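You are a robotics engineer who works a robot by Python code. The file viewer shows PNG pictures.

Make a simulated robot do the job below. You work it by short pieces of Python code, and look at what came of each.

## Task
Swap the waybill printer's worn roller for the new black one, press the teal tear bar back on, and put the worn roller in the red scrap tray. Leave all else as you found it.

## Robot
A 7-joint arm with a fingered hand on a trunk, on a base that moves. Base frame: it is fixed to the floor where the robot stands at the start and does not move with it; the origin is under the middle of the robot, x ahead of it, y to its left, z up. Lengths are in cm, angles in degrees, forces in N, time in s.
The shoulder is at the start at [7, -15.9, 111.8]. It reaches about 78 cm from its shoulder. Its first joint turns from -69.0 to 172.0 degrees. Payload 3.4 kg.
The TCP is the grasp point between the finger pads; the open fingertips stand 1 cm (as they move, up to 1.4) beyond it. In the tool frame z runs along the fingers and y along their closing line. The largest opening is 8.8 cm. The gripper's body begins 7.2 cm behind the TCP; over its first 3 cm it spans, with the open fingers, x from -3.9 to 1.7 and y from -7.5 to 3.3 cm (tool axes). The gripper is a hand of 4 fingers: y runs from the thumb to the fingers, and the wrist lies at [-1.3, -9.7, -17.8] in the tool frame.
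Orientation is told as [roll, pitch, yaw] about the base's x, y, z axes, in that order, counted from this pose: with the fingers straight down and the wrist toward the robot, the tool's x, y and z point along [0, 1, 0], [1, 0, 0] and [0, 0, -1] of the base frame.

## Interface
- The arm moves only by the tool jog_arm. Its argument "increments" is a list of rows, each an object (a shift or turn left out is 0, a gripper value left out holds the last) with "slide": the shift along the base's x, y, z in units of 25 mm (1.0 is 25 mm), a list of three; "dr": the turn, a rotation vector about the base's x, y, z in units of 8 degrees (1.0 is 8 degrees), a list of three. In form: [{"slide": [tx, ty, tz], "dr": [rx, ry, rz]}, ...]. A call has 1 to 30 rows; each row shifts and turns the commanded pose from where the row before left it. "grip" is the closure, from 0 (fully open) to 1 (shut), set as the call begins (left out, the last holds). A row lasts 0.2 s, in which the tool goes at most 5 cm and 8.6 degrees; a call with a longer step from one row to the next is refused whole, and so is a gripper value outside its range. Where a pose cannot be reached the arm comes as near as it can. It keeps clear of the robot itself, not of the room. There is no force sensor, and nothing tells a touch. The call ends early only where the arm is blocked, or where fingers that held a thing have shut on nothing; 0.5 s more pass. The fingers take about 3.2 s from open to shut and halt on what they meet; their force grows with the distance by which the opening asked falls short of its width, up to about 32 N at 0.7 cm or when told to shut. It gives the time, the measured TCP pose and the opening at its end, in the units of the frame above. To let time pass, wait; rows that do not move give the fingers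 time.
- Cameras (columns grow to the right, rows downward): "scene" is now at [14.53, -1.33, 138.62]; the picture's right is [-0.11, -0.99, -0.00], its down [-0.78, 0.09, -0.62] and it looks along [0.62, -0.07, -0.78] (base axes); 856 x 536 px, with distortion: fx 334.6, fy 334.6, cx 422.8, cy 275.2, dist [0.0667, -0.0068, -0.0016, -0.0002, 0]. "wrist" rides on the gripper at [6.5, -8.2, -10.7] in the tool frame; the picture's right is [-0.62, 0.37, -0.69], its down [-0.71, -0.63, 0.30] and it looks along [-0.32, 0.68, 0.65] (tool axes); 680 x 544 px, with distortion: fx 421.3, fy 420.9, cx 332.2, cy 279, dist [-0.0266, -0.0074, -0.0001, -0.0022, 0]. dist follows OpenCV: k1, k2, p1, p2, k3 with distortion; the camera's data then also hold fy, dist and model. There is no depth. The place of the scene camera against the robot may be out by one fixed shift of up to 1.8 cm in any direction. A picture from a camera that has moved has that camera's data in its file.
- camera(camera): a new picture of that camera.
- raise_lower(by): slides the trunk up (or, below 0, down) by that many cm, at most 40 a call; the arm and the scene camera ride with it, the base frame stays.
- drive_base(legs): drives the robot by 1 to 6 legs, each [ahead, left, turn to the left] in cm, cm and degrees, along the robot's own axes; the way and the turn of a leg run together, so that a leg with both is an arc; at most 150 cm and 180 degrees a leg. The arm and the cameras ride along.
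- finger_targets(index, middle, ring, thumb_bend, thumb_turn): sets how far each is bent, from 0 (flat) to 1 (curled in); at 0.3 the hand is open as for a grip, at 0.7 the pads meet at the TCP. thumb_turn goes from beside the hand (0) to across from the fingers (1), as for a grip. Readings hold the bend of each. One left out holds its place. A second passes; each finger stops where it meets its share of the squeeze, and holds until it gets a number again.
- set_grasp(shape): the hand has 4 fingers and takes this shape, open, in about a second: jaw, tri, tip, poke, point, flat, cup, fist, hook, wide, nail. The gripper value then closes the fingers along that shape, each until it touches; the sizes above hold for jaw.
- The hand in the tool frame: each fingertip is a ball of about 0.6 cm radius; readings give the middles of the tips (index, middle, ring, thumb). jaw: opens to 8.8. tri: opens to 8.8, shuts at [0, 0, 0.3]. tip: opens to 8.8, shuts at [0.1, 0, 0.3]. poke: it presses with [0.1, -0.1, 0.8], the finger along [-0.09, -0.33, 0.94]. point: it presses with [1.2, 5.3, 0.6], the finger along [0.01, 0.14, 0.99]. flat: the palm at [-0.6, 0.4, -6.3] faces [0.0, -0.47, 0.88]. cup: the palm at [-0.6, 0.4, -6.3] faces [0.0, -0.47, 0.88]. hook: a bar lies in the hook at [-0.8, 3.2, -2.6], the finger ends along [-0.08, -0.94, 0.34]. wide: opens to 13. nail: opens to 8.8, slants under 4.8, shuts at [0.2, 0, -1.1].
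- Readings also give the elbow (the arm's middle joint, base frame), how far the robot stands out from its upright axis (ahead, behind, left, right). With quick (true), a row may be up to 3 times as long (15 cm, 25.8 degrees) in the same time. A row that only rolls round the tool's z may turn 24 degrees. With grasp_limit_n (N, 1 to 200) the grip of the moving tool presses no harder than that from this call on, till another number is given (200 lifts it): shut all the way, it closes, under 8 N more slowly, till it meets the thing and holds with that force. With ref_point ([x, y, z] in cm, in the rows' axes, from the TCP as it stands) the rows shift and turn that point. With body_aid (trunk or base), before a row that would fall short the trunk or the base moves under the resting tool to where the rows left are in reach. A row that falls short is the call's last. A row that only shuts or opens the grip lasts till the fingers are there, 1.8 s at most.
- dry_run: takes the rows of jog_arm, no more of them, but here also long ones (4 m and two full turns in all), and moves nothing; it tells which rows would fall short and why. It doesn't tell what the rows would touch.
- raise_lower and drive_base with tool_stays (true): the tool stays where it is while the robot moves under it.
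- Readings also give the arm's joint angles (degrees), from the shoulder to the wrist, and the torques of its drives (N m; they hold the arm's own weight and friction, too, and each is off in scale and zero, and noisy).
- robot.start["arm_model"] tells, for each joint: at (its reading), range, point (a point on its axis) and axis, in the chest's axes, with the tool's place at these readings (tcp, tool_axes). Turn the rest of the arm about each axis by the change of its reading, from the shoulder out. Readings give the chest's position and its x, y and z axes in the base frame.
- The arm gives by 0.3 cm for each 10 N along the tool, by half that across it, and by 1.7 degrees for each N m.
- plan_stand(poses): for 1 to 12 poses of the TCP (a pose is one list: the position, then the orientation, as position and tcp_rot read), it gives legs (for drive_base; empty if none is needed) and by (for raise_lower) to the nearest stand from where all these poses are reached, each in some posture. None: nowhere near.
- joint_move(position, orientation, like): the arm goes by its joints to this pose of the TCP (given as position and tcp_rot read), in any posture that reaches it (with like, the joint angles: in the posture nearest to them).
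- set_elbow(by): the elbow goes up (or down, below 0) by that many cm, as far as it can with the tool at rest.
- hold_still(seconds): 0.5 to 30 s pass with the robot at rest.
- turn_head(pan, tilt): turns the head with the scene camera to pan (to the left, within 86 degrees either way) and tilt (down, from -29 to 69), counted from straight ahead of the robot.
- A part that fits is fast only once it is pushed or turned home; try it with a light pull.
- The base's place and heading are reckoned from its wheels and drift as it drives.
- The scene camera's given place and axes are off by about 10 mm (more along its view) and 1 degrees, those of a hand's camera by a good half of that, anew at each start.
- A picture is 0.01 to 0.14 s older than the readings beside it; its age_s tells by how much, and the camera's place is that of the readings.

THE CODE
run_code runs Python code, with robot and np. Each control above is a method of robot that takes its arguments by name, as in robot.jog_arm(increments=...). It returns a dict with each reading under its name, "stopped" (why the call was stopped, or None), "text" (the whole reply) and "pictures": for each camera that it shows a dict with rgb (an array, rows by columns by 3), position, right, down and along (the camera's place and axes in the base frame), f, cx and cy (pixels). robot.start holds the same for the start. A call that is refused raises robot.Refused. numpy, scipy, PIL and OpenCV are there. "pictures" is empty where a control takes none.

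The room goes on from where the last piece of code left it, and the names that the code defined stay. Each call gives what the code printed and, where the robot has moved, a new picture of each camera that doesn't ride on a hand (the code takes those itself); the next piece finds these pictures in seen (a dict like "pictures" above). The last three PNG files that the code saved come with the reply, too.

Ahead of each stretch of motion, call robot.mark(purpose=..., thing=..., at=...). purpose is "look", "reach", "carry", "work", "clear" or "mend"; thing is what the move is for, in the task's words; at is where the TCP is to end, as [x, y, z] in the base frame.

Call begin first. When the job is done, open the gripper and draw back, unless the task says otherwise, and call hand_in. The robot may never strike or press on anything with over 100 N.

Request:
begin()

```text
The code runs in /workdir/runs/start0.
clock: 0.0
position: [32.64, -51.86, 105.5]
tcp_rot: [0.1, 0.0, 0.0]
width: 8.74
shape: jaw
bend: [0.3, 0.3, 0.3, 0.3, 0.97]
fingertips: [[0.48, 4.87, 0.21], [-0.88, 5.01, 0.28], [-2.24, 5.04, -0.02], [0.02, -4.89, 0.13]]
joint angles: [124.0, 112.0, 91.2, 97.5, -89.1, -88.3, -14.5]
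joint torques: [1.61, -5.94, 5.24, 0.73, 0.17, 0.4, 0.01]
elbow: [0.41, -42.82, 107.51]
trunk travel left (down, up): [-74.0, 10.0]
robot x, y, heading: [-0.23, 0.01, -0.1]
stands out: [39.0, 22.5, 22.6, 57.5]
chest position: [-0.27, -0.16, 111.78]
chest axes: [[1.0, 0.0, 0.0003], [0.0, 1.0, 0.002], [-0.0003, -0.002, 1.0]]
head pan, tilt: [-6.2, 51.4]
at 0 s; pictures: scene
```

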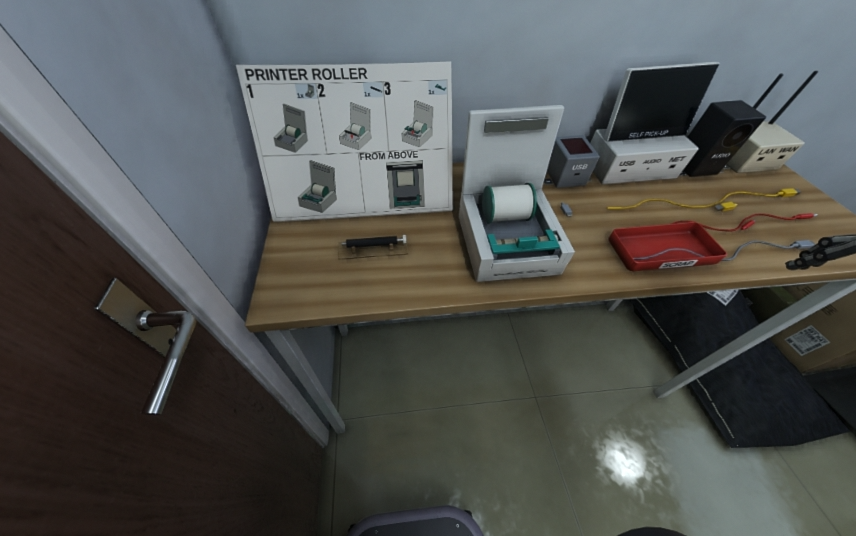

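```python
from PIL import Image
import cv2, json
s=robot.start
print({k:(v if k not in('pictures','text') else None) for k,v in s.items()})
p=s['pictures']['scene']
print({k:v for k,v in p.items() if k!='rgb'})
im=Image.fromarray(p['rgb'])
im.crop((230,50,470,230)).resize((1440,1080),Image.LANCZOS).save('a.png')
im.crop((440,90,620,300)).resize((1080,1260),Image.LANCZOS).save('b.png')
w=robot.camera(camera='wrist')
pw=w['pictures']['wrist']
print({k:v for k,v in pw.items() if k!='rgb'})
Image.fromarray(pw['rgb']).save('c.png')
```

```text
{'stopped': None, 'text': None, 'clock': 0.0, 'position': [32.64, -51.86, 105.5], 'tcp_rot': [0.1, 0.0, 0.0], 'width': 8.74, 'shape': 'jaw', 'bend': [0.3, 0.3, 0.3, 0.3, 0.97], 'fingertips': [[0.48, 4.87, 0.21], [-0.88, 5.01, 0.28], [-2.24, 5.04, -0.02], [0.02, -4.89, 0.13]], 'joint angles': [124.0, 112.0, 91.2, 97.5, -89.1, -88.3, -14.5], 'joint torques': [1.61, -5.94, 5.24, 0.73, 0.17, 0.4, 0.01], 'elbow': [0.41, -42.82, 107.51], 'trunk travel left (down, up)': [-74.0, 10.0], 'robot x, y, heading': [-0.23, 0.01, -0.1], 'stands out': [39.0, 22.5, 22.6, 57.5], 'chest position': [-0.27, -0.16, 111.78], 'chest axes': [[1.0, 0.0, 0.0003], [0.0, 1.0, 0.002], [-0.0003, -0.002, 1.0]], 'head pan, tilt': [-6.2, 51.4], 'pictures': None, 'arm_model': {'at': [124.0, 112.03, 91.19, 97.54, -89.12, -88.25, -14.51], 'range': [[-66.0, 170.0], [-23.0, 147.0], [-147.0, 147.0], [2.0, 144.0], [-164.0, 164.0], [-115.0, 115.0], [-172.0, 172.0]], 'point': [[7.04, -8.99, 0.04], [7.04, -15.65, 0.06], [4.43, -23.43, -1.69], [0.5, -42.66, -4.22], [7.3, -47.75, 0.61], [23.03, -52.7, 11.72], [26.34, -52.72, 7.32]], 'axis': [[0.0, -1.0, 0.002], [0.5589, -0.0017, -0.8292], [-0.3111, -0.9274, -0.2078], [-0.5747, 0.0095, 0.8183], [0.7912, -0.249, 0.5586], [-0.2002, -0.9685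, -0.1482], [0.6017, -0.0021, -0.7987]], 'slides': [False, False, False, False, False, False, False], 'tcp': [32.71, -51.49, -6.07], 'tool_axes': [[0.0001, 1.0, -0.0026], [1.0, -0.0001, -0.0001], [-0.0001, -0.0026, -1.0]]}}
{'position': array([ 14.53,  -1.33, 138.62]), 'right': array([-0.1086, -0.9941, -0.0021]), 'down': array([-0.7772,  0.0862, -0.6233]), 'along': array([ 0.6198, -0.0661, -0.782 ]), 'f': 334.6, 'cx': 422.8, 'cy': 275.2, 'fy': 334.6, 'dist': array([ 0.0667, -0.0068, -0.0016, -0.0002,  0.    ]), 'model': 'radial', 'age_s': 0.035}
{'position': array([ 24.61, -45.4 , 116.31]), 'right': array([ 0.3677, -0.6215,  0.6918]), 'down': array([-0.6306, -0.7133, -0.3057]), 'along': array([ 0.6835, -0.3238, -0.6543]), 'f': 421.3, 'cx': 332.2, 'cy': 279.0, 'fy': 420.9, 'dist': array([-0.0266, -0.0074, -0.0001, -0.0022,  0.    ]), 'model': 'radial', 'age_s': 0.046}
at 0 s; pictures: a.png, b.png, c.png
```

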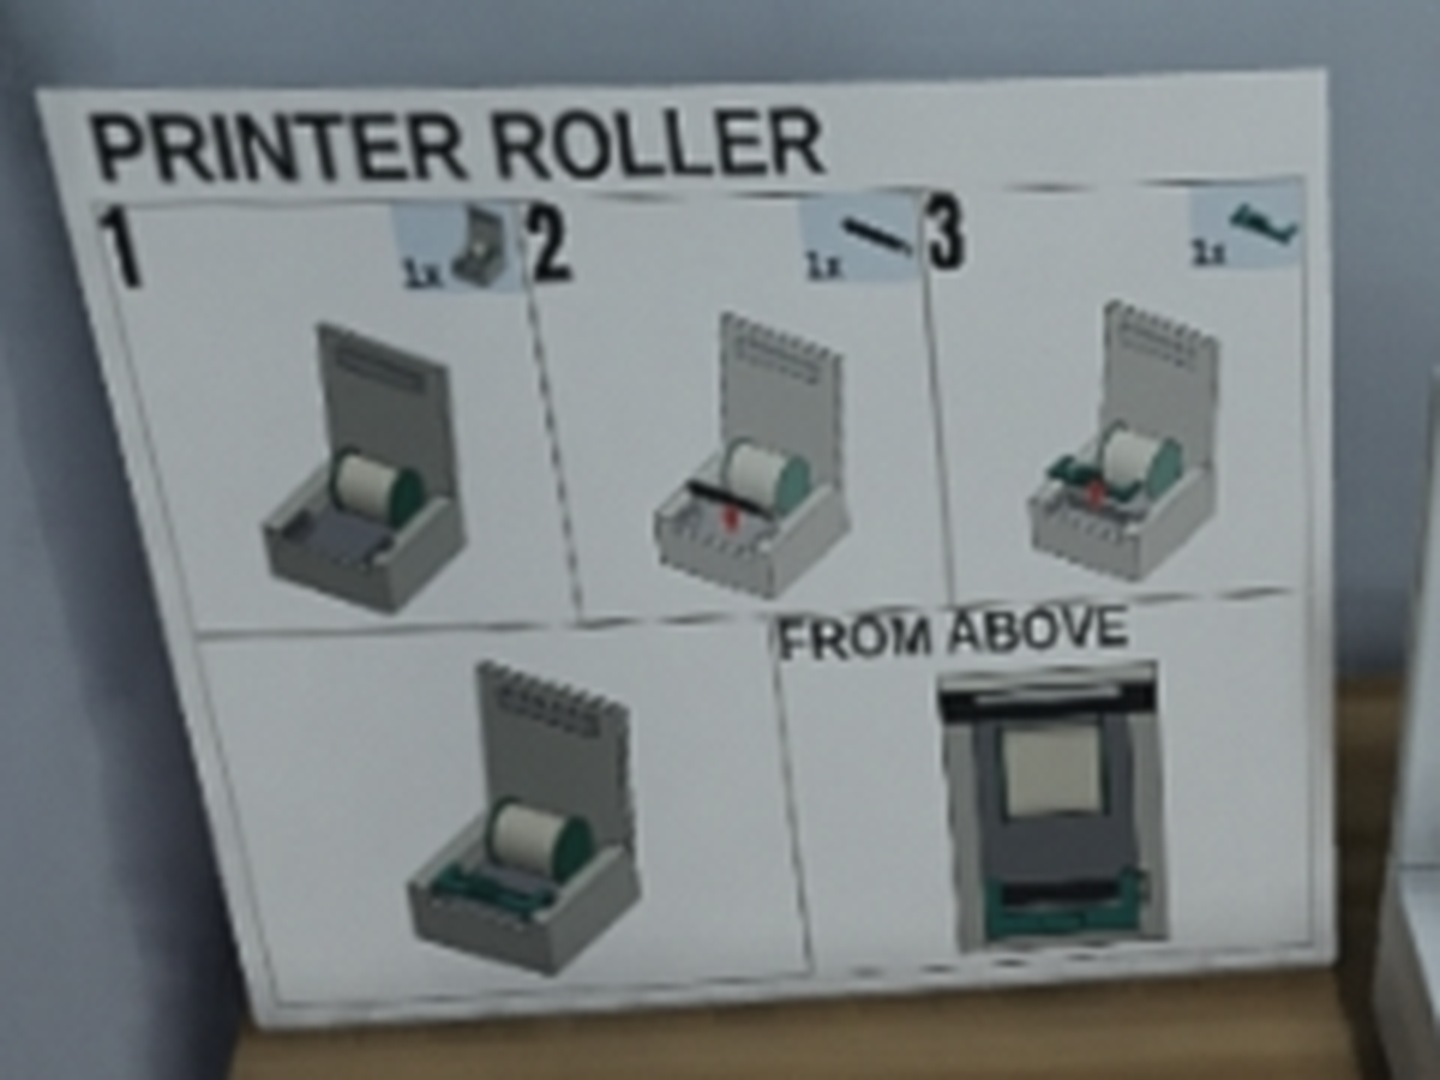

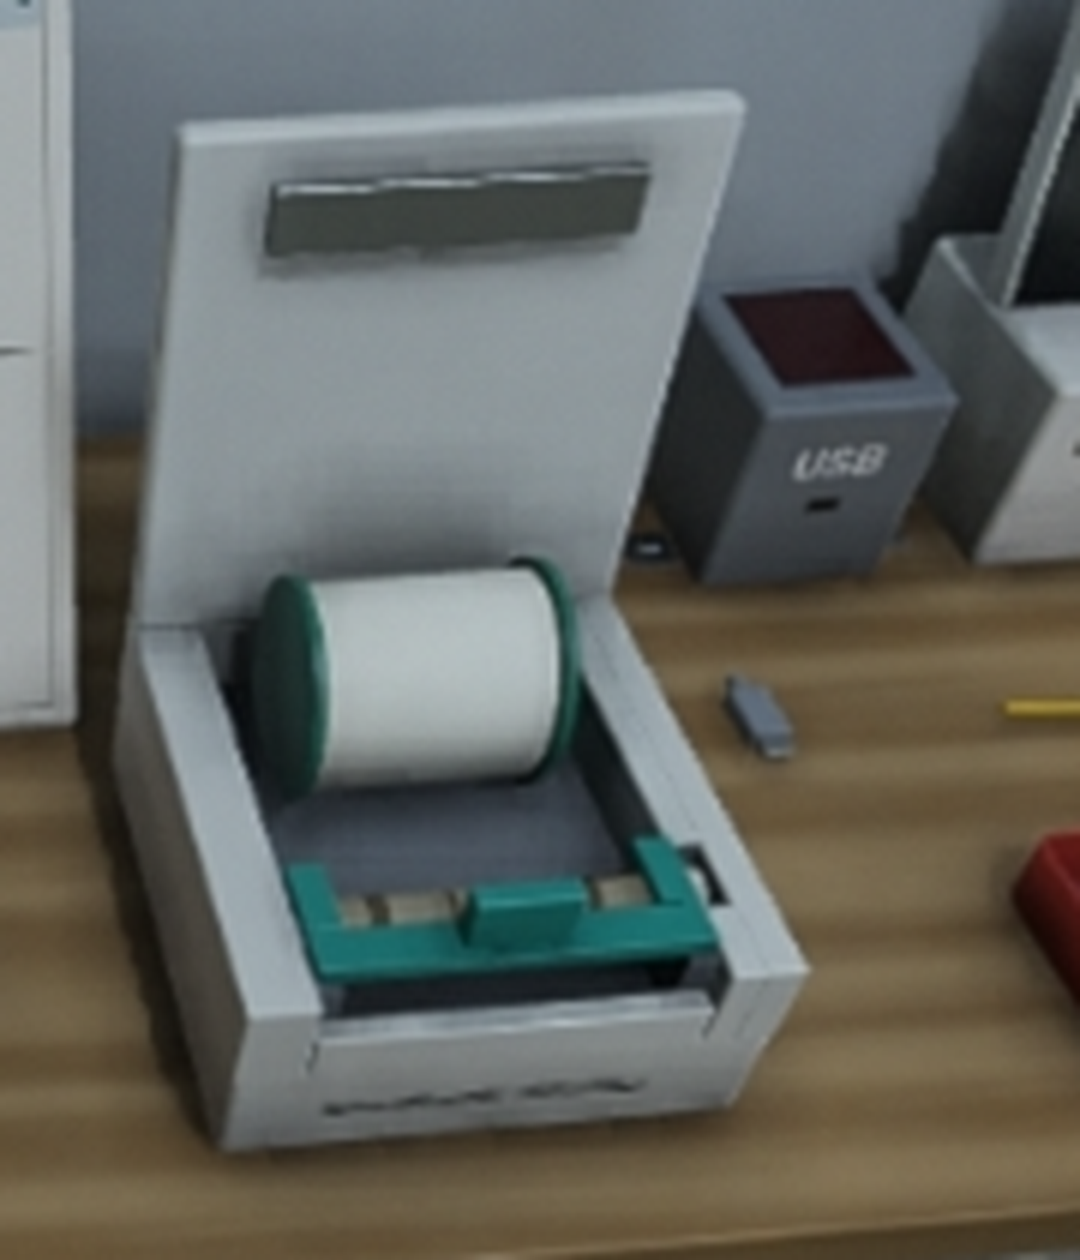

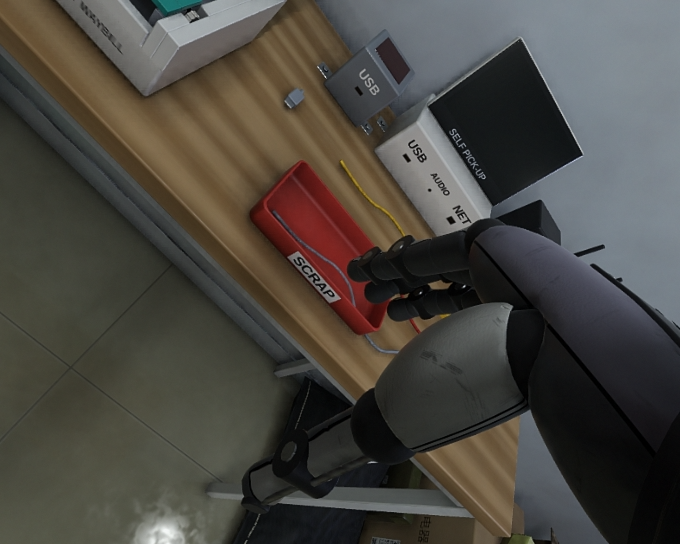

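```python
def ray(p,u,v):
    K=np.array([[p['f'],0,p['cx']],[0,p['fy'],p['cy']],[0,0,1.]])
    x,y=cv2.undistortPoints(np.array([[[u,v]]],float),K,np.array(p['dist'],float))[0,0]
    d=x*np.array(p['right'])+y*np.array(p['down'])+np.array(p['along'])
    return np.array(p['position'],float),d/np.linalg.norm(d)
def onz(p,u,v,z):
    o,d=ray(p,u,v); return o+d*(z-o[2])/d[2]
def proj(p,X):
    X=np.atleast_2d(np.array(X,float))-np.array(p['position'])
    c=np.stack([X@p['right'],X@p['down'],X@p['along']],1)
    K=np.array([[p['f'],0,p['cx']],[0,p['fy'],p['cy']],[0,0,1.]])
    return cv2.projectPoints(c,np.zeros(3),np.zeros(3),K,np.array(p['dist'],float))[0][:,0]
def tri(*obs):
    A=np.zeros((3,3));b=np.zeros(3);R=[]
    for p,u,v in obs:
        o,d=ray(p,u,v);M=np.eye(3)-np.outer(d,d);A+=M;b+=M@o;R.append((o,M))
    X=np.linalg.solve(A,b)
    return X.round(2),[round(float(np.linalg.norm(M@(X-o))),2) for o,M in R]
from PIL import ImageDraw
def crop(p,box,sc,name,grid=10,gamma=1.0):
    a=p['rgb']
    if gamma!=1: a=(255*(a/255.)**gamma).astype(np.uint8)
    im=Image.fromarray(a).crop(box).resize((int((box[2]-box[0])*sc),int((box[3]-box[1])*sc)),Image.BICUBIC)
    d=ImageDraw.Draw(im)
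    if grid:
        for u in range((box[0]//grid+1)*grid,box[2],grid):
            x=(u-box[0]+.5)*sc; d.line([(x,0),(x,8)],fill='yellow'); d.text((x-8,10),str(u),fill='yellow')
        for v in range((box[1]//grid+1)*grid,box[3],grid):
            y=(v-box[1]+.5)*sc; d.line([(0,y),(8,y)],fill='yellow'); d.text((10,y-5),str(v),fill='yellow')
    im.save(name)
S0=p; W0=pw
crop(S0,(325,215,425,275),12,'a.png')
crop(S0,(590,190,830,290),6,'b.png')
crop(W0,(100,0,420,340),3.5,'c.png',20)
```

```text
at 0 s; pictures: a.png, b.png, c.png
```

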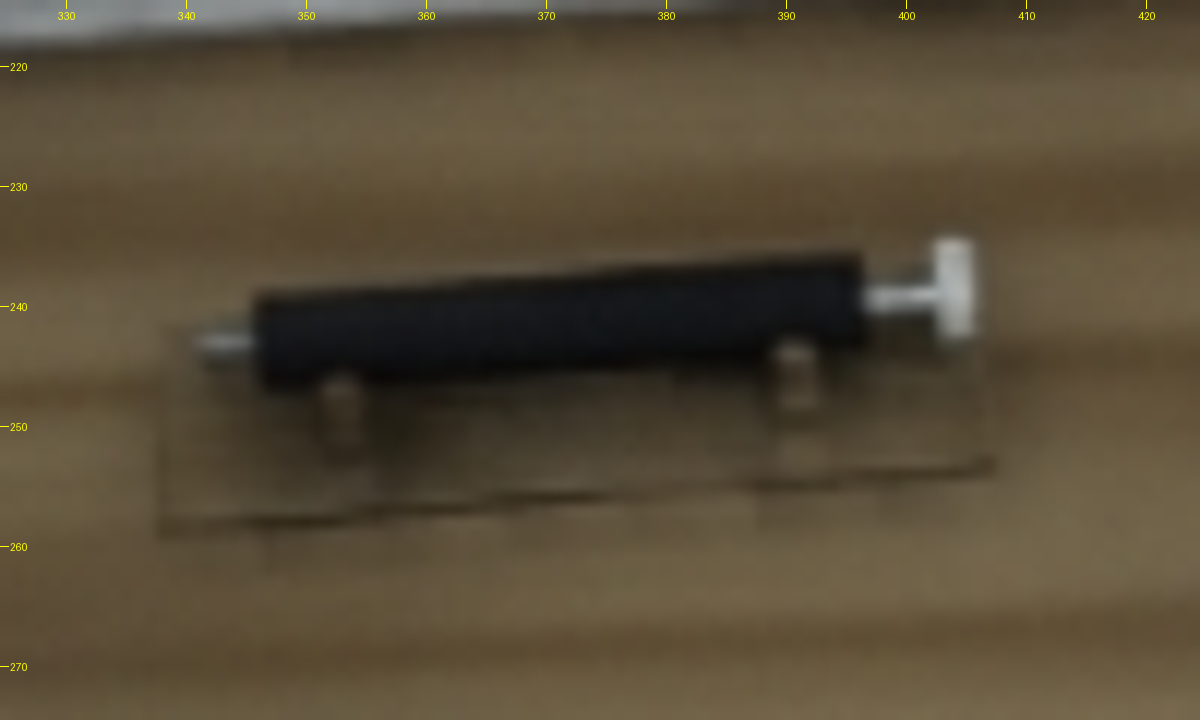

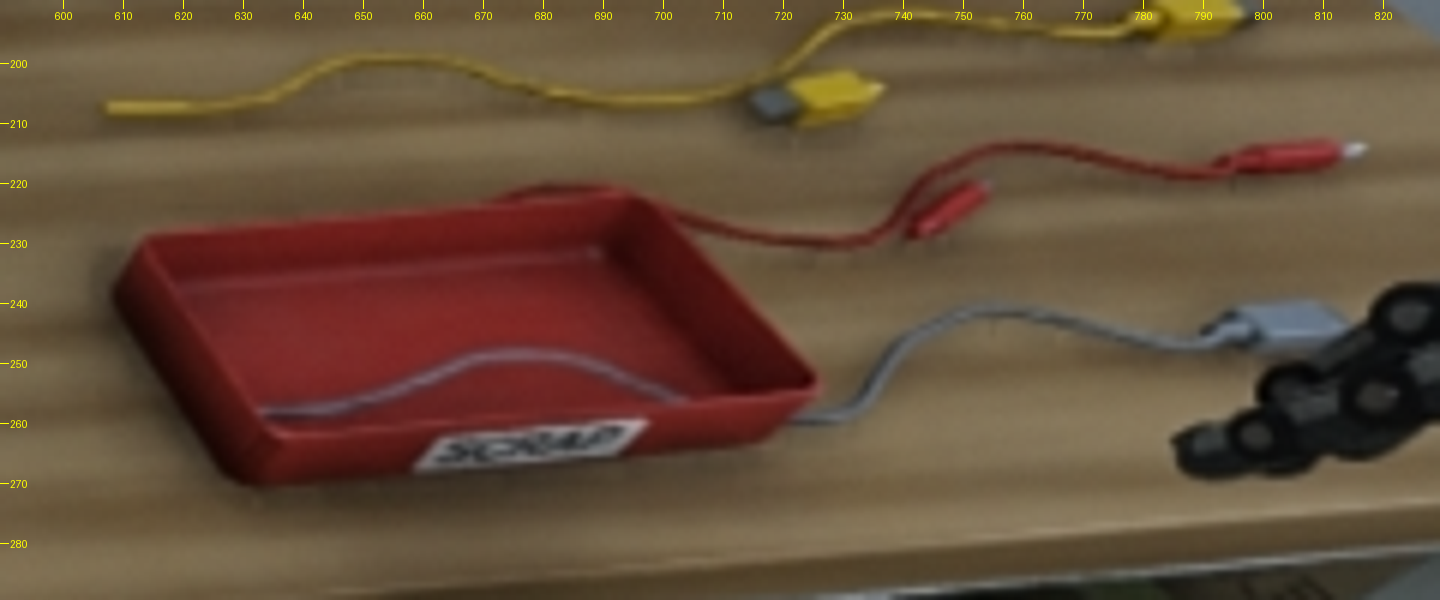

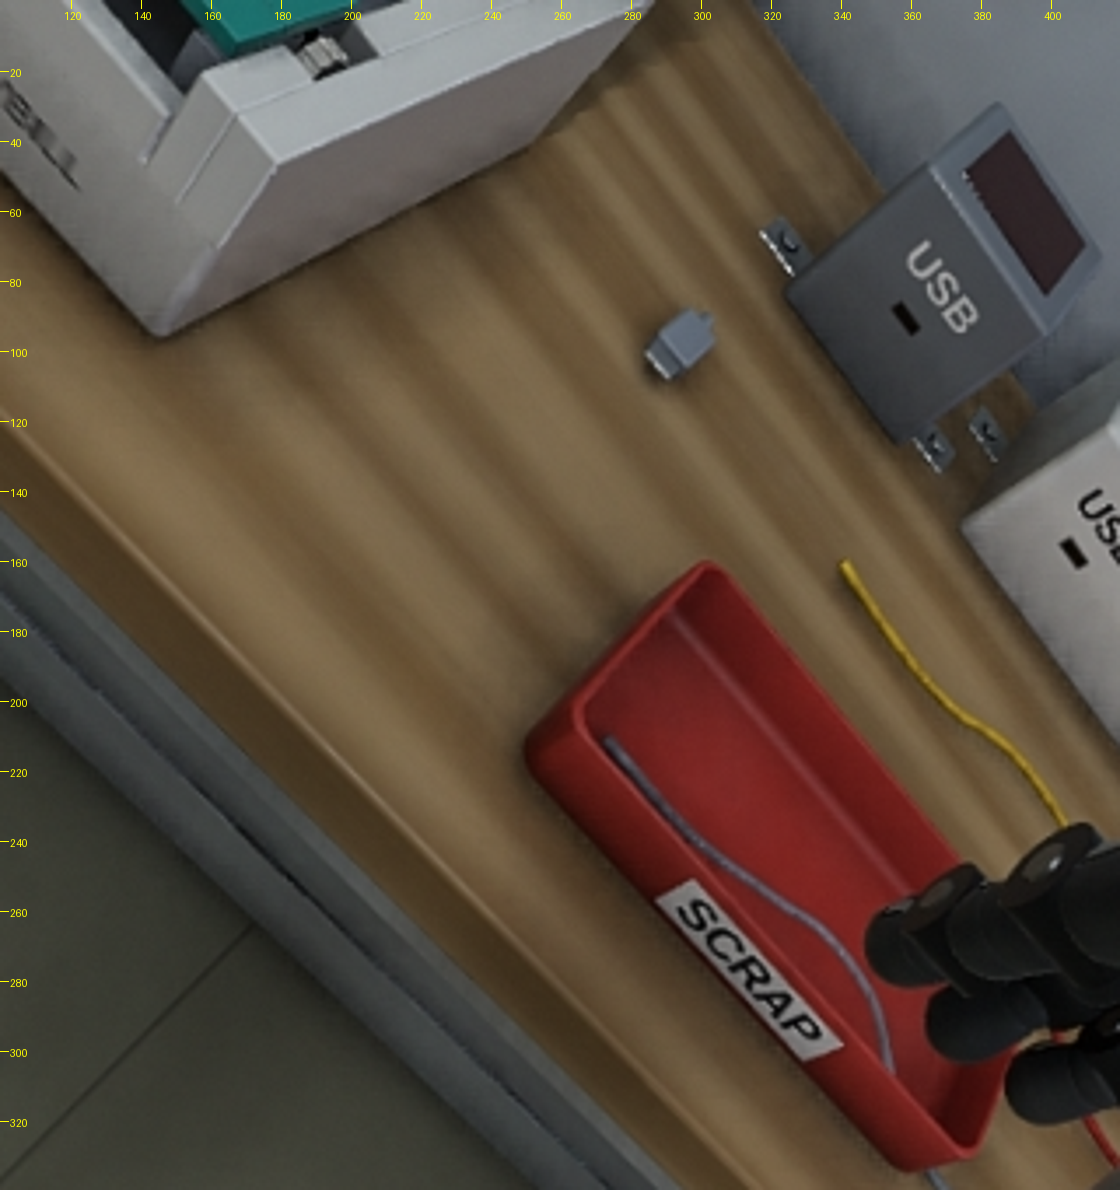

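```python
crop(S0,(455,180,585,290),10,'a.png')
print('yellow end',tri((S0,607,207.3),(W0,340.5,160.5)))
print('printer FR bottom',tri((S0,562,273.5),(W0,145.5,95.5)))
print('printer FR top',tri((S0,574.3,251),(W0,178.5,46.5)))
print('usb hole',tri((S0,576.5,173.7),(W0,358.5,90.5)))
print('tray BL top',tri((S0,613.5,229),(W0,301.5,160.5)))
print('tray FL top',tri((S0,636,262.5),(W0,263.5,203)))
print('tray FR top',tri((S0,726,254.5),(W0,377,329)))
print('bar FR',tri((S0,559.5,247),(W0,166,13.5)))
```

```text
yellow end (array([ 74.28, -53.  ,  84.1 ]), [0.47, 0.47])
printer FR bottom (array([ 55.53, -34.91,  83.8 ]), [0.25, 0.25])
printer FR top (array([ 55.38, -34.92,  90.8 ]), [0.23, 0.23])
usb hole (array([ 83.39, -47.72,  87.79]), [0.45, 0.45])
tray BL top (array([ 64.69, -49.04,  86.23]), [0.32, 0.32])
tray FL top (array([ 55.19, -49.21,  86.13]), [0.49, 0.49])
tray FR top (array([ 55.78, -68.3 ,  85.67]), [0.73, 0.73])
bar FR (array([ 56.46, -32.36,  91.12]), [0.25, 0.25])
at 0 s; pictures: a.png
```

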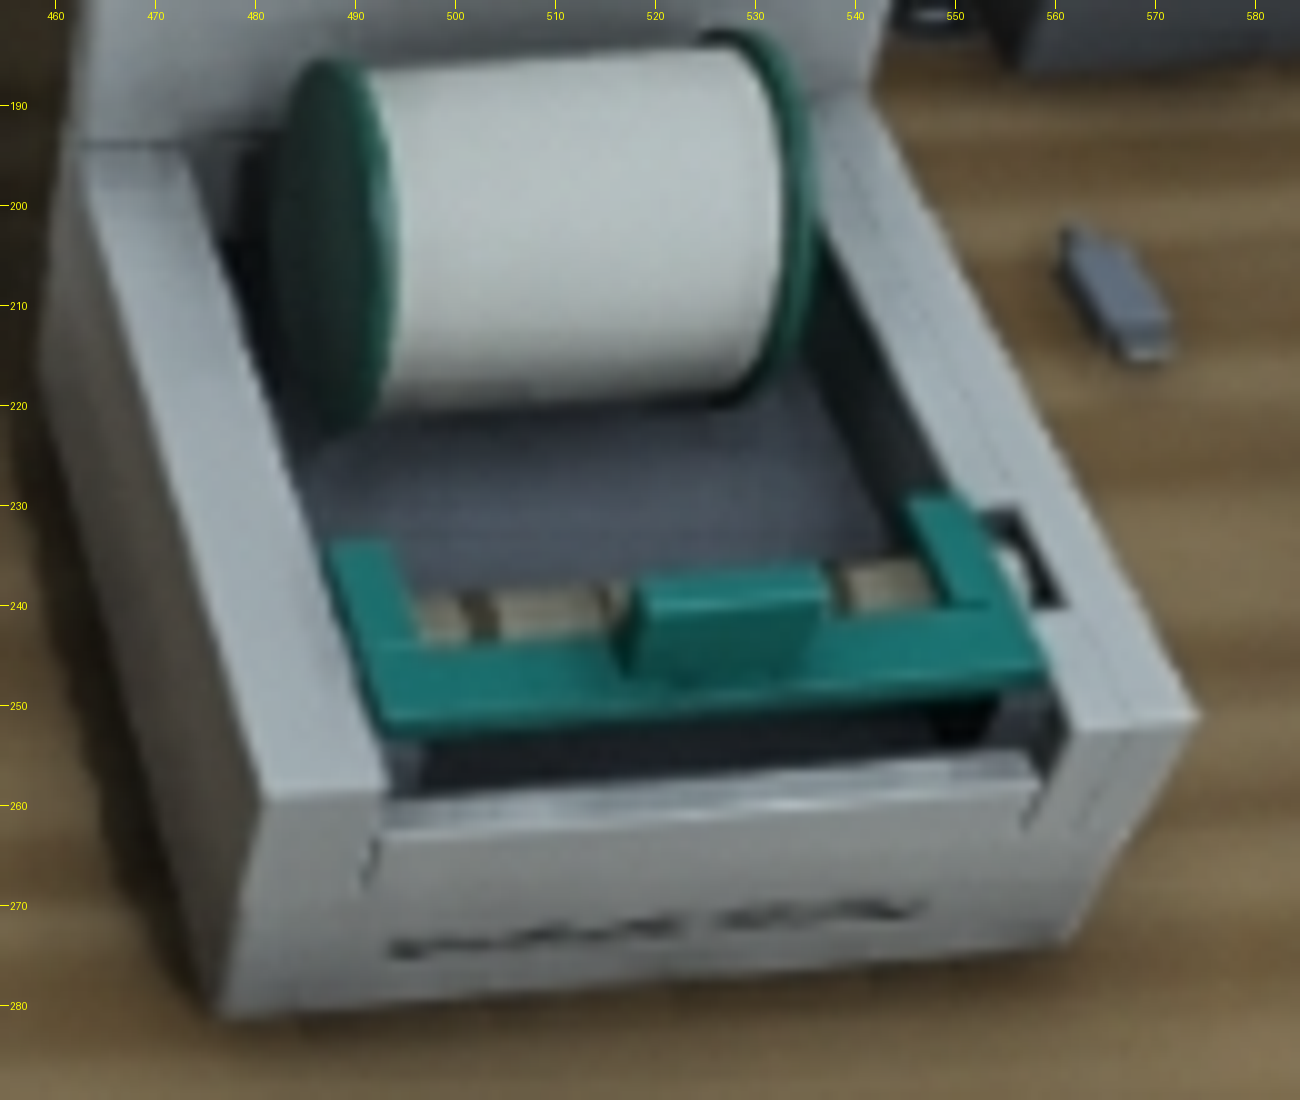

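```python
for n,(u,v,z) in dict(FLb=(476,281,83.8),FRb=(562,273.5,83.8),FLt=(481,259,90.8),FRt=(574.3,251,90.8),BLt=(462,194,90.8),BRt=(541.5,189,90.8),
 barFL=(493,251.5,91.1),barFR=(559.5,246.5,91.1),barBL=(487.5,233.5,91.1),barBR=(550.5,228.7,91.1),tabFLb=(517.5,247.5,91.1),tabFRb=(534.5,246,91.1),
 rolL=(346,243,86.3),rolR=(396.5,239.5,86.3),shL=(341,243,86.3),gear=(405.5,238.7,86.3),crFL=(338,258.5,84),crFR=(407.5,253.5,84),tabFL=(246,324,83.8),tabFR=(856,272,83.8),sheetL=(273,221,83.8),sheetR=(453,210,83.8)).items():
    print(n,onz(S0,u,v,z).round(2))
for z in (92.5,93,93.5): print(onz(S0,519.5,240.3,z),onz(S0,537,239,z),onz(S0,518.5,237.3,z))
print(robot.plan_stand(poses=[[57.5,-26,92,0,0,0],[57.5,-26,100,0,0,0],[62,2,86,0,0,0],[60,-58,86,0,0,0],[56,-8,85,0,0,0]]))
```

```text
FLb [ 55.25 -16.7   83.8 ]
FRb [ 55.21 -34.76  83.8 ]
FLt [ 55.11 -16.76  90.8 ]
FRt [ 55.09 -34.76  90.8 ]
BLt [ 74.67 -16.67  90.8 ]
BRt [ 74.21 -34.74  90.8 ]
barFL [ 56.48 -19.35  91.1 ]
barFR [ 56.29 -32.25  91.1 ]
barBL [ 61.39 -19.41  91.1 ]
barBR [ 61.24 -32.22  91.1 ]
tabFLb [ 56.96 -24.26  91.1 ]
tabFRb [ 56.97 -27.6   91.1 ]
rolL [66.64  9.74 86.3 ]
rolR [66.53 -1.13 86.3 ]
shL [66.76 10.81 86.3 ]
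gear [66.56 -3.1  86.3 ]
crFL [64.43 11.8  84.  ]
crFR [64.26 -3.26 84.  ]
tabFL [50.08 27.76 83.8 ]
tabFR [ 49.3  -89.66  83.8 ]
sheetL [78.17 27.5  83.8 ]
sheetR [ 77.61 -15.61  83.8 ]
[ 57.49991547 -24.48439057  92.5       ] [ 57.44815967 -27.85546795  92.5       ] [ 58.30385067 -24.52273568  92.5       ]
[ 57.03406643 -24.23336725  93.        ] [ 56.98287173 -27.56789783  93.        ] [ 57.82928594 -24.27129665  93.        ]
[ 56.56821739 -23.98234394  93.5       ] [ 56.51758379 -27.28032771  93.5       ] [ 57.35472121 -24.01985763  93.5       ]
{'stopped': None, 'text': 'legs: [[15.0, -7.5, 0.0]]\nby: 0.0', 'legs': [[15.0, -7.5, 0.0]], 'by': 0.0, 'pictures': {}}
at 0 s; pictures: scene
```

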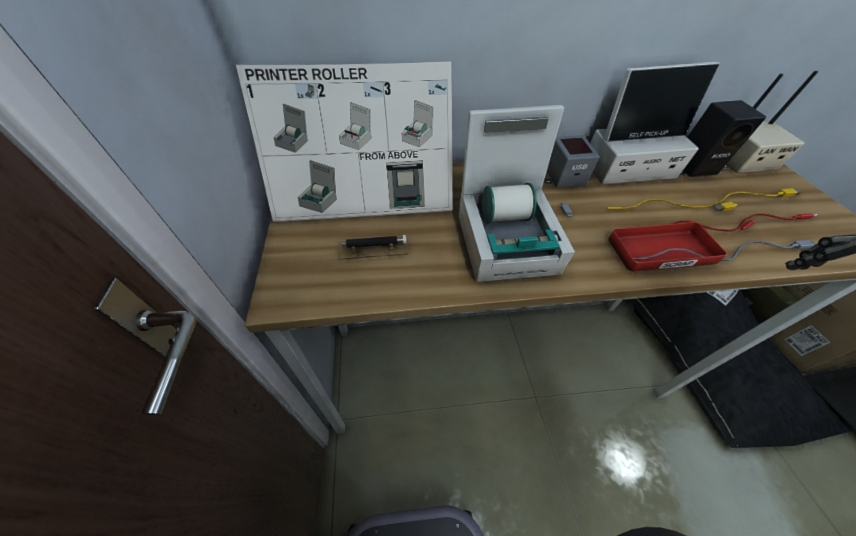

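```python
from scipy.spatial.transform import Rotation as Rot
from scipy.optimize import least_squares
AM=s['arm_model']
R0=np.array([[0,1,0],[1,0,0],[0,0,-1.]]).T
def fk(q):
    R=np.eye(3);t=np.zeros(3);pts=[]
    for i in range(7):
        a=np.array(AM['axis'][i]);a=a/np.linalg.norm(a);pt=np.array(AM['point'][i])
        pts.append(R@pt+t)
        Ri=Rot.from_rotvec(a*np.radians(q[i]-AM['at'][i])).as_matrix()
        t=R@(pt-Ri@pt)+t;R=R@Ri
    return R@np.array(AM['tcp'])+t,R@np.array(AM['tool_axes']).T,pts
def toolR(rpy): return Rot.from_euler('xyz',rpy,degrees=True).as_matrix()@R0
lo,hi=np.array(AM['range']).T
def ik(P,rpy,chest,q0):
    Rt=toolR(rpy)
    def f(q):
        p_,R,_=fk(q)
        return np.r_[(p_-(np.array(P)-chest)),30*Rot.from_matrix(R@Rt.T).as_rotvec(),0.002*(q-q0)]
    r=least_squares(f,q0,bounds=(lo,hi)); return r.x,np.linalg.norm(r.fun[:6])
q0=np.array(AM['at'])
for chest in ([15,-7.5,111.8],[15,-3,111.8],[18,-8,111.8],[15,-7.5,118]):
    print(chest)
    for P in [(57.4,-25.9,92),(57.4,-25.9,100),(57,-6,85),(60.5,-58.7,85.5),(66.6,4.3,86)]:
        q,e=ik(P,[0,0,0],np.array(chest),q0); print('  ',P,q.round(0),round(e,2),(fk(q)[2][3]+chest).round(0))
for z in (95,100,105): print(onz(S0,188,320,z),onz(S0,153,412,z),onz(S0,145,320,z))
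print(onz(S0,415,508,25),onz(S0,415,508,30))
```

```text
[15, -7.5, 111.8]
   (57.4, -25.9, 92) [  98.   80.   77.  138. -126.  -67.   66.] 0.0 [ 30. -50. 112.]
   (57.4, -25.9, 100) [ 109.   79.   83.  136. -110.  -76.   60.] 0.0 [ 30. -50. 114.]
   (57, -6, 85) [  73.   34.   87.  126. -145.  -90.   93.] 0.0 [ 46. -37. 105.]
   (60.5, -58.7, 85.5) [101.  92.  64.  80. -76. -39. -19.] 0.0 [ 24. -51. 111.]
   (66.6, 4.3, 86) [  80.   10.   87.   90. -137.  -81.   86.] 0.0 [ 50. -25. 107.]
[15, -3, 111.8]
   (57.4, -25.9, 92) [ 103.   88.   72.  135. -123.  -62.   55.] 0.0 [ 26. -47. 112.]
   (57.4, -25.9, 100) [ 112.   87.   81.  134. -108.  -73.   49.] 0.0 [ 26. -46. 113.]
   (57, -6, 85) [  74.   44.   87.  130. -146.  -85.   90.] 0.0 [ 43. -36. 105.]
   (60.5, -58.7, 85.5) [ 94.  88.  68.  66. -61. -41. -34.] 0.0 [ 26. -46. 111.]
   (66.6, 4.3, 86) [  79.   19.   88.   98. -138.  -80.   84.] 0.0 [ 49. -25. 107.]
[18, -8, 111.8]
   (57.4, -25.9, 92) [  99.   84.   75.  144. -128.  -69.   68.] 0.09 [ 31. -51. 112.]
   (57.4, -25.9, 100) [ 112.   83.   83.  143. -109.  -78.   62.] 0.0 [ 31. -51. 114.]
   (57, -6, 85) [  71.   33.   87.  131. -147.  -95.   96.] 0.0 [ 49. -37. 104.]
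   (60.5, -58.7, 85.5) [110. 100.  58.  87. -82. -41. -17.] 0.0 [ 23. -52. 110.]
   (66.6, 4.3, 86) [  79.   10.   87.   97. -139.  -85.   90.] 0.0 [ 53. -26. 106.]
[15, -7.5, 118]
   (57.4, -25.9, 92) [  86.   78.   75.  135. -140.  -61.   72.] 0.0 [ 31. -50. 117.]
   (57.4, -25.9, 100) [ 101.   80.   78.  138. -123.  -69.   64.] 0.0 [ 30. -50. 119.]
   (57, -6, 85) [  63.   33.   86.  120. -156.  -85.   92.] 0.0 [ 44. -36. 107.]
   (60.5, -58.7, 85.5) [ 86.  86.  65.  74. -63. -27. -28.] 0.0 [ 26. -51. 117.]
   (66.6, 4.3, 86) [  72.    9.   86.   86. -145.  -76.   86.] 0.0 [ 49. -25. 109.]
[44.49504189 30.14998892 95.        ] [31.49681868 29.93005638 95.        ] [45.20816049 36.05804394 95.        ]
[ 41.06025946  26.5415537  100.        ] [ 29.55197472  26.34683121 100.        ] [ 41.69163591  31.77239011 100.        ]
[ 37.62547704  22.93311847 105.        ] [ 27.60713076  22.76360604 105.        ] [ 38.17511132  27.48673629 105.        ]
[23.51165618  0.06845108 25.        ] [2.31164064e+01 6.91037193e-03 3.00000000e+01]
at 0 s; pictures: none, as the robot has not moved
```

```python
for chest in ([-0.27,-0.16,111.8],[5,-3,111.8],[8,-4,111.8],[10,-5,111.8]):
    print(chest)
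    for P in [(57.4,-25.9,92),(57.4,-25.9,100),(57,-6,85),(60.5,-58.7,85.5),(66.6,4.3,86)]:
        q,e=ik(P,[0,0,0],np.array(chest),q0); print('  ',P,q.round(0),round(e,2),(fk(q)[2][3]+chest).round(0))
cur=np.array(s['position']);rows=[]
for P in [(57.4,-25.9,100),(57.4,-25.9,92),(57.4,-25.9,100),(57,-6,98),(57,-6,85),(57,-6,98),(60,-26,98),(60,-26,89),(60,-26,98),(60.5,-58.7,95),(60.5,-58.7,85.5),(60.5,-58.7,98),(60,-26,98),(66.6,4.3,96),(66.6,4.3,86)]:
    rows.append({'slide':((np.array(P)-cur)/2.5).tolist()});cur=np.array(P)
print(robot.dry_run(increments=rows)['text'])
```

```text
[-0.27, -0.16, 111.8]
   (57.4, -25.9, 92) [  93.   65.   82.   96. -112.  -54.   40.] 0.0 [ 21. -40. 112.]
   (57.4, -25.9, 100) [ 103.   64.   84.   95. -104.  -64.   35.] 0.0 [ 21. -40. 115.]
   (57, -6, 85) [  79.   38.   88.   96. -134.  -66.   69.] 0.0 [ 30. -31. 107.]
   (60.5, -58.7, 85.5) [ 77.  50.  96.  11. -60. -50. -50.] 4.68 [ 27. -35. 108.]
   (66.6, 4.3, 86) [  84.    5.   84.   51. -121.  -57.   57.] 0.0 [ 35. -16. 109.]
[5, -3, 111.8]
   (57.4, -25.9, 92) [  94.   71.   81.  112. -118.  -59.   50.] 0.0 [ 24. -44. 112.]
   (57.4, -25.9, 100) [ 105.   70.   84.  111. -108.  -68.   45.] 0.0 [ 24. -44. 115.]
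   (57, -6, 85) [  77.   38.   88.  108. -139.  -74.   78.] 0.0 [ 35. -34. 107.]
   (60.5, -58.7, 85.5) [ 74.  57. 102.  21. -66. -53. -47.] 0.01 [ 29. -40. 108.]
   (66.6, 4.3, 86) [  83.   10.   86.   69. -130.  -66.   70.] 0.0 [ 40. -20. 108.]
[8, -4, 111.8]
   (57.4, -25.9, 92) [  96.   75.   80.  120. -120.  -61.   54.] 0.0 [ 25. -46. 112.]
   (57.4, -25.9, 100) [ 106.   74.   83.  119. -109.  -70.   49.] 0.0 [ 25. -46. 115.]
   (57, -6, 85) [  76.   39.   88.  115. -141.  -78.   82.] 0.0 [ 38. -35. 106.]
   (60.5, -58.7, 85.5) [ 78.  72.  87.  48. -62. -45. -36.] 0.0 [ 26. -45. 109.]
   (66.6, 4.3, 86) [  82.   11.   86.   77. -133.  -70.   75.] 0.0 [ 43. -22. 108.]
[10, -5, 111.8]
   (57.4, -25.9, 92) [  96.   76.   79.  125. -122.  -62.   58.] 0.0 [ 26. -47. 112.]
   (57.4, -25.9, 100) [ 107.   76.   83.  124. -109.  -71.   52.] 0.0 [ 26. -47. 114.]
   (57, -6, 85) [  75.   38.   88.  118. -142.  -81.   85.] 0.0 [ 40. -36. 106.]
   (60.5, -58.7, 85.5) [ 84.  79.  79.  59. -64. -41. -30.] 0.0 [ 25. -48. 111.]
   (66.6, 4.3, 86) [  81.   11.   87.   81. -134.  -73.   78.] 0.0 [ 45. -23. 107.]
would fall short: row 10, 11, 12, 13 (row 10: the arm is stretched; short by 6.9 cm and 0.0 degrees; another posture of the arm reaches the last pose; with body_aid the robot looks for a place from which the rows are in reach)
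fingertips at the last pose, as now bent (base frame): [[71.5, 4.8, 85.8], [71.6, 3.4, 85.7], [71.6, 2.0, 86.0], [61.6, 4.3, 85.9]]
at 0 s; pictures: scene
```

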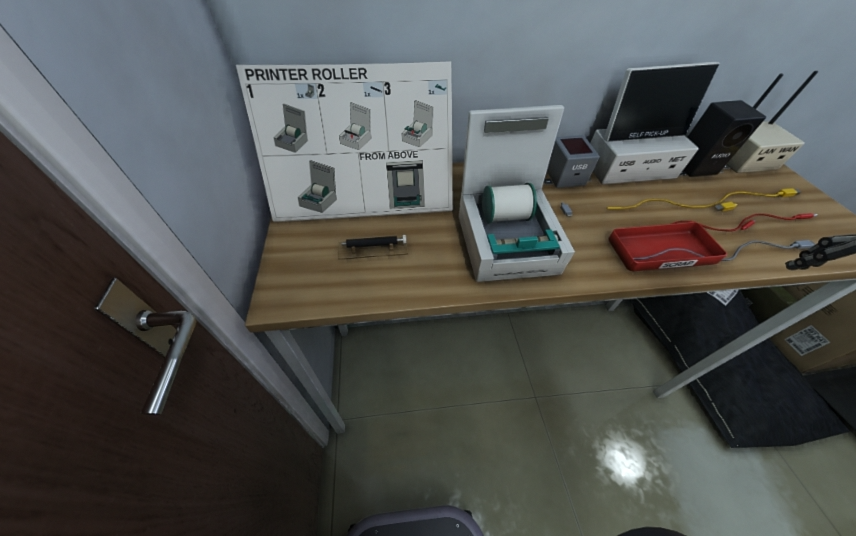

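```python
robot.mark(purpose='reach',thing='teal tear bar',at=[42.6,-57.9,105.5])
r=robot.drive_base(legs=[[10,-6,0]])
print(r['text'])
def cam(n):
    r=robot.camera(camera=n); p=r['pictures'][n]; p['rd']={k:v for k,v in r.items() if k not in('pictures','text')}; return p
S1=cam('scene');W1=cam('wrist')
print(S1['rd'])
Image.fromarray(W1['rgb']).save('c.png')
crop(S1,(440,220,600,350),8,'a.png')
```

```text
clock: 1.6
position: [42.91, -58.0, 105.4]
tcp_rot: [0.2, 0.0, 0.1]
width: 8.77
shape: jaw
bend: [0.3, 0.3, 0.3, 0.3, 0.97]
fingertips: [[0.48, 4.87, 0.21], [-0.88, 5.01, 0.28], [-2.24, 5.04, -0.02], [0.02, -4.89, 0.13]]
joint angles: [124.0, 112.0, 91.2, 97.4, -89.1, -88.3, -14.6]
joint torques: [1.27, -6.2, 5.34, 1.01, 0.15, 0.35, 0.06]
elbow: [10.7, -48.99, 107.61]
trunk travel left (down, up): [-74.0, 10.0]
robot x, y, heading: [9.95, -5.86, 0.0]
stands out: [39.1, 24.2, 26.6, 57.6]
chest position: [10.23, -6.45, 111.79]
chest axes: [[1.0, 0.0026, -0.0003], [-0.0026, 1.0, 0.0025], [0.0003, -0.0025, 1.0]]
head pan, tilt: [-6.2, 51.4]
{'stopped': None, 'taken': ''}
at 2 s; pictures: scene, c.png, a.png
```

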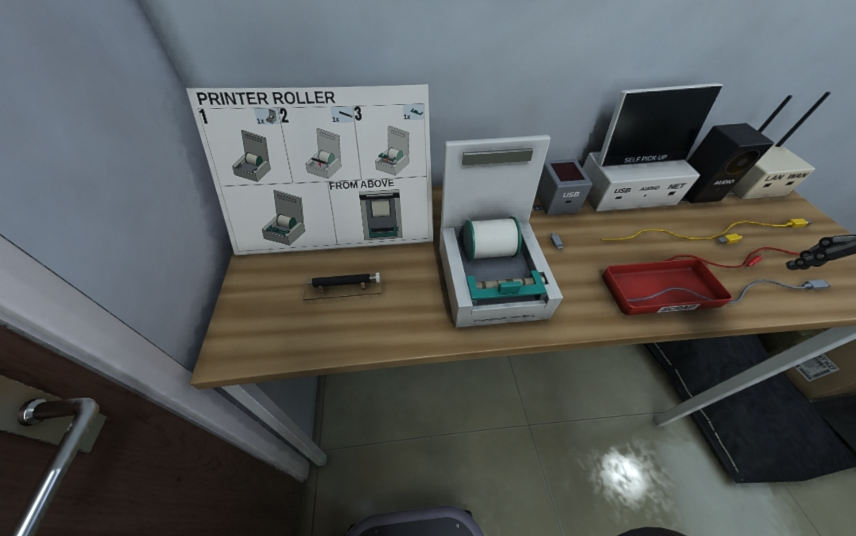

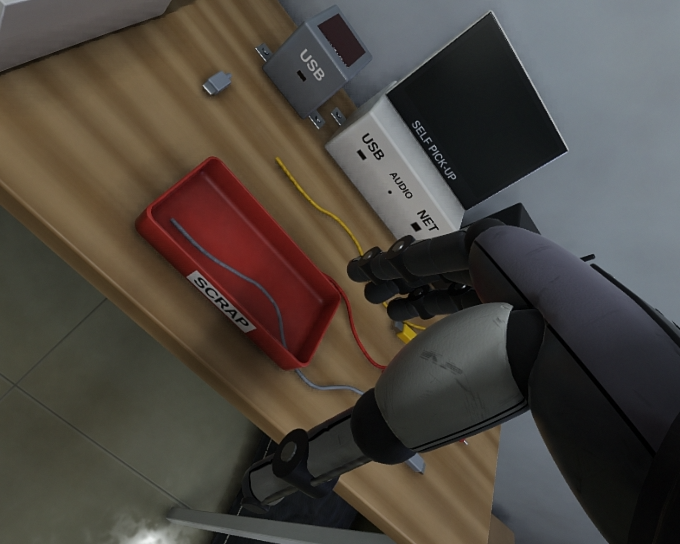

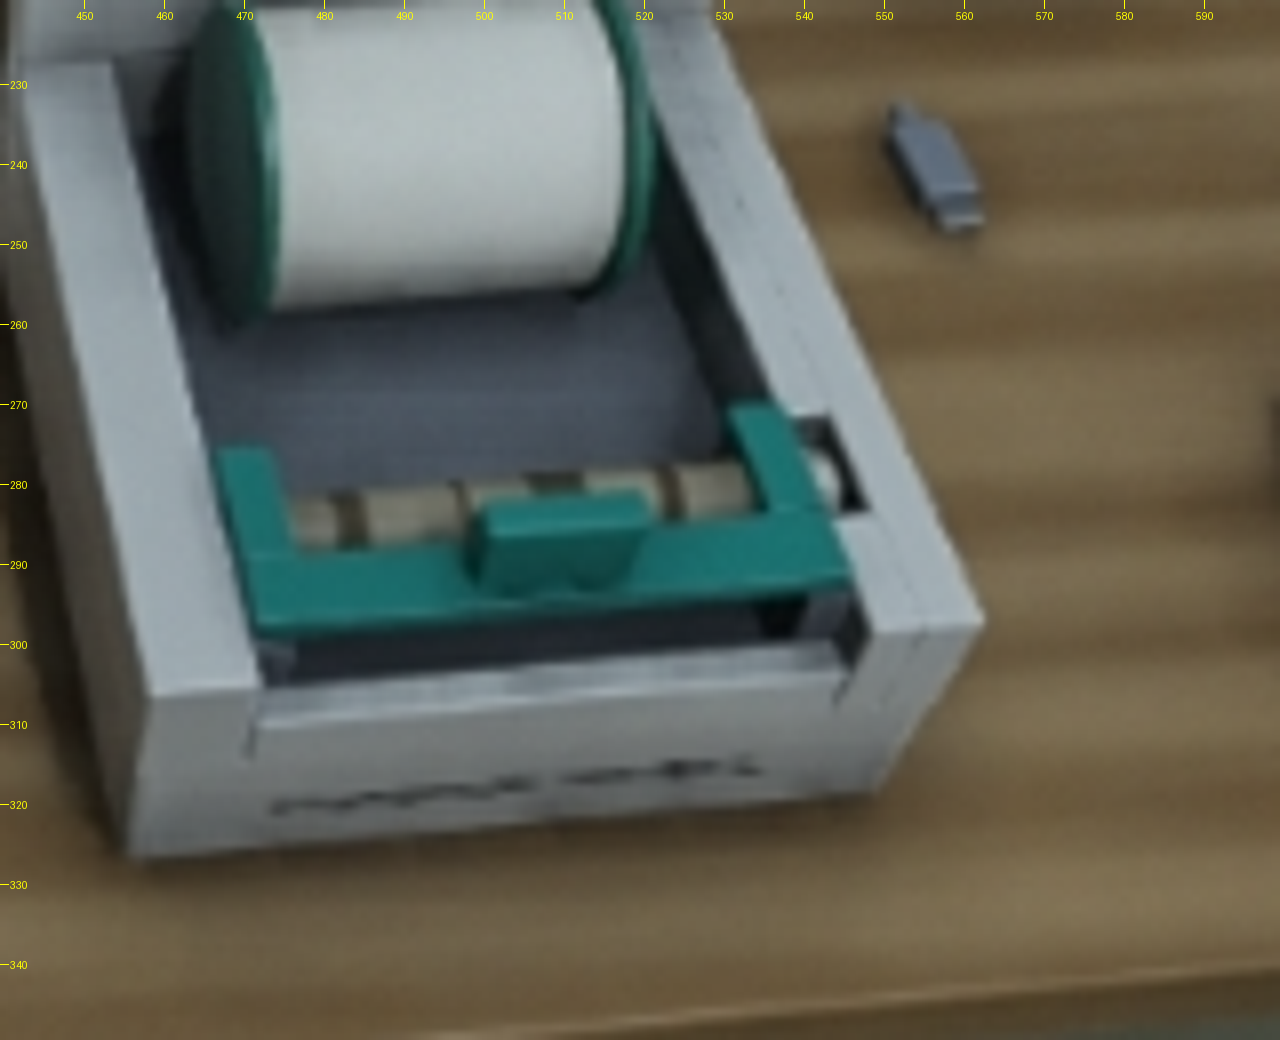

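```python
last=r
def rd(r): 
    print({k:r[k] for k in ('stopped','clock','position','tcp_rot','width','bend','fingertips','joint angles','joint torques','chest position')})
def path_rows(pts,start,vmax=3.0,drot=None,minrows=2):
    # flowing path through pts (corners rounded), eased speed; vmax in cm per row
    P=np.array([start]+list(pts),float)
    seg=[P[0]]
    for i in range(1,len(P)-1):
        a,b,c=P[i-1],P[i],P[i+1]
        rr=min(np.linalg.norm(b-a)*0.45,np.linalg.norm(c-b)*0.45,4.0)
        p0=b+(a-b)/np.linalg.norm(a-b)*rr;p2=b+(c-b)/np.linalg.norm(c-b)*rr
        for t in np.linspace(0,1,12): seg.append((1-t)**2*p0+2*t*(1-t)*b+t*t*p2)
    seg.append(P[-1]);seg=np.array(seg)
    L=np.r_[0,np.cumsum(np.linalg.norm(np.diff(seg,axis=0),axis=1))]
    n=int(min(30,max(minrows,np.ceil(L[-1]/vmax*1.5))))
    t=np.linspace(0,1,n+1);sv=3*t**2-2*t**3
    Q=np.stack([np.interp(sv*L[-1],L,seg[:,k]) for k in range(3)],1)
    rows=[]
    for i in range(n):
        row={'slide':((Q[i+1]-Q[i])/2.5).tolist()}
        if drot is not None: row['dr']=(np.array(drot)*(sv[i+1]-sv[i])/8).tolist()
        rows.append(row)
    return rows
def go(pts,rpy=None,vmax=3.0,minrows=2,**kw):
    global last
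    drot=None
    if rpy is not None:
        drot=np.degrees(Rot.from_matrix(toolR(rpy)@toolR(last['tcp_rot']).T).as_rotvec())
    rows=path_rows(pts,last['position'],vmax,drot,minrows)
    last=robot.jog_arm(increments=rows,**kw); rd(last); return last
def cam(n):
    r=robot.camera(camera=n); p=r['pictures'][n]; p['rd']={k:v for k,v in last.items() if k not in('pictures','text')}; p['name']=n; return p
for P_,n_,r_ in ((S0,'scene',s),(W0,'wrist',s),(S1,'scene',r),(W1,'wrist',r)):
    P_['name']=n_;P_['rd']={k:v for k,v in r_.items() if k not in('pictures','text')}
robot.mark(purpose='reach',thing='teal tear bar',at=[54,-30,101])
last=robot.set_grasp(shape='tri'); rd(last)
W1b=cam('wrist')
go([[54,-30,101]],[0,0,0],vmax=4,grip=0.55)
S2=cam('scene');W2=cam('wrist')
crop(W2,(0,0,680,544),2,'c.png',20)
```

```text
{'stopped': None, 'clock': 2.5, 'position': [42.96, -58.06, 105.39], 'tcp_rot': [0.1, -0.1, 0.1], 'width': 8.7, 'bend': [0.31, 0.3, 0.92, 0.3, 0.97], 'fingertips': [[0.72, 4.99, 0.15], [-0.67, 5.01, 0.29], [-2.1, -0.56, -4.24], [0.02, -4.89, 0.13]], 'joint angles': [124.0, 112.0, 91.2, 97.5, -89.1, -88.3, -14.5], 'joint torques': [1.67, -5.75, 5.23, 0.7, 0.16, 0.4, 0.0], 'chest position': [10.18, -6.41, 111.79]}
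{'stopped': None, 'clock': 6.1, 'position': [54.05, -29.78, 101.08], 'tcp_rot': [0.1, 0.0, 0.1], 'width': 4.02, 'bend': [0.52, 0.52, 0.95, 0.51, 1.0], 'fingertips': [[0.65, 2.57, 0.29], [-0.74, 2.62, 0.3], [-2.12, -0.56, -4.61], [-0.04, -2.62, 0.2]], 'joint angles': [117.2, 85.0, 77.3, 129.9, -105.5, -73.5, 47.4], 'joint torques': [6.17, -3.26, 5.5, -0.74, -0.24, 0.23, 0.06], 'chest position': [10.16, -6.4, 111.76]}
at 6 s; pictures: scene, c.png
```

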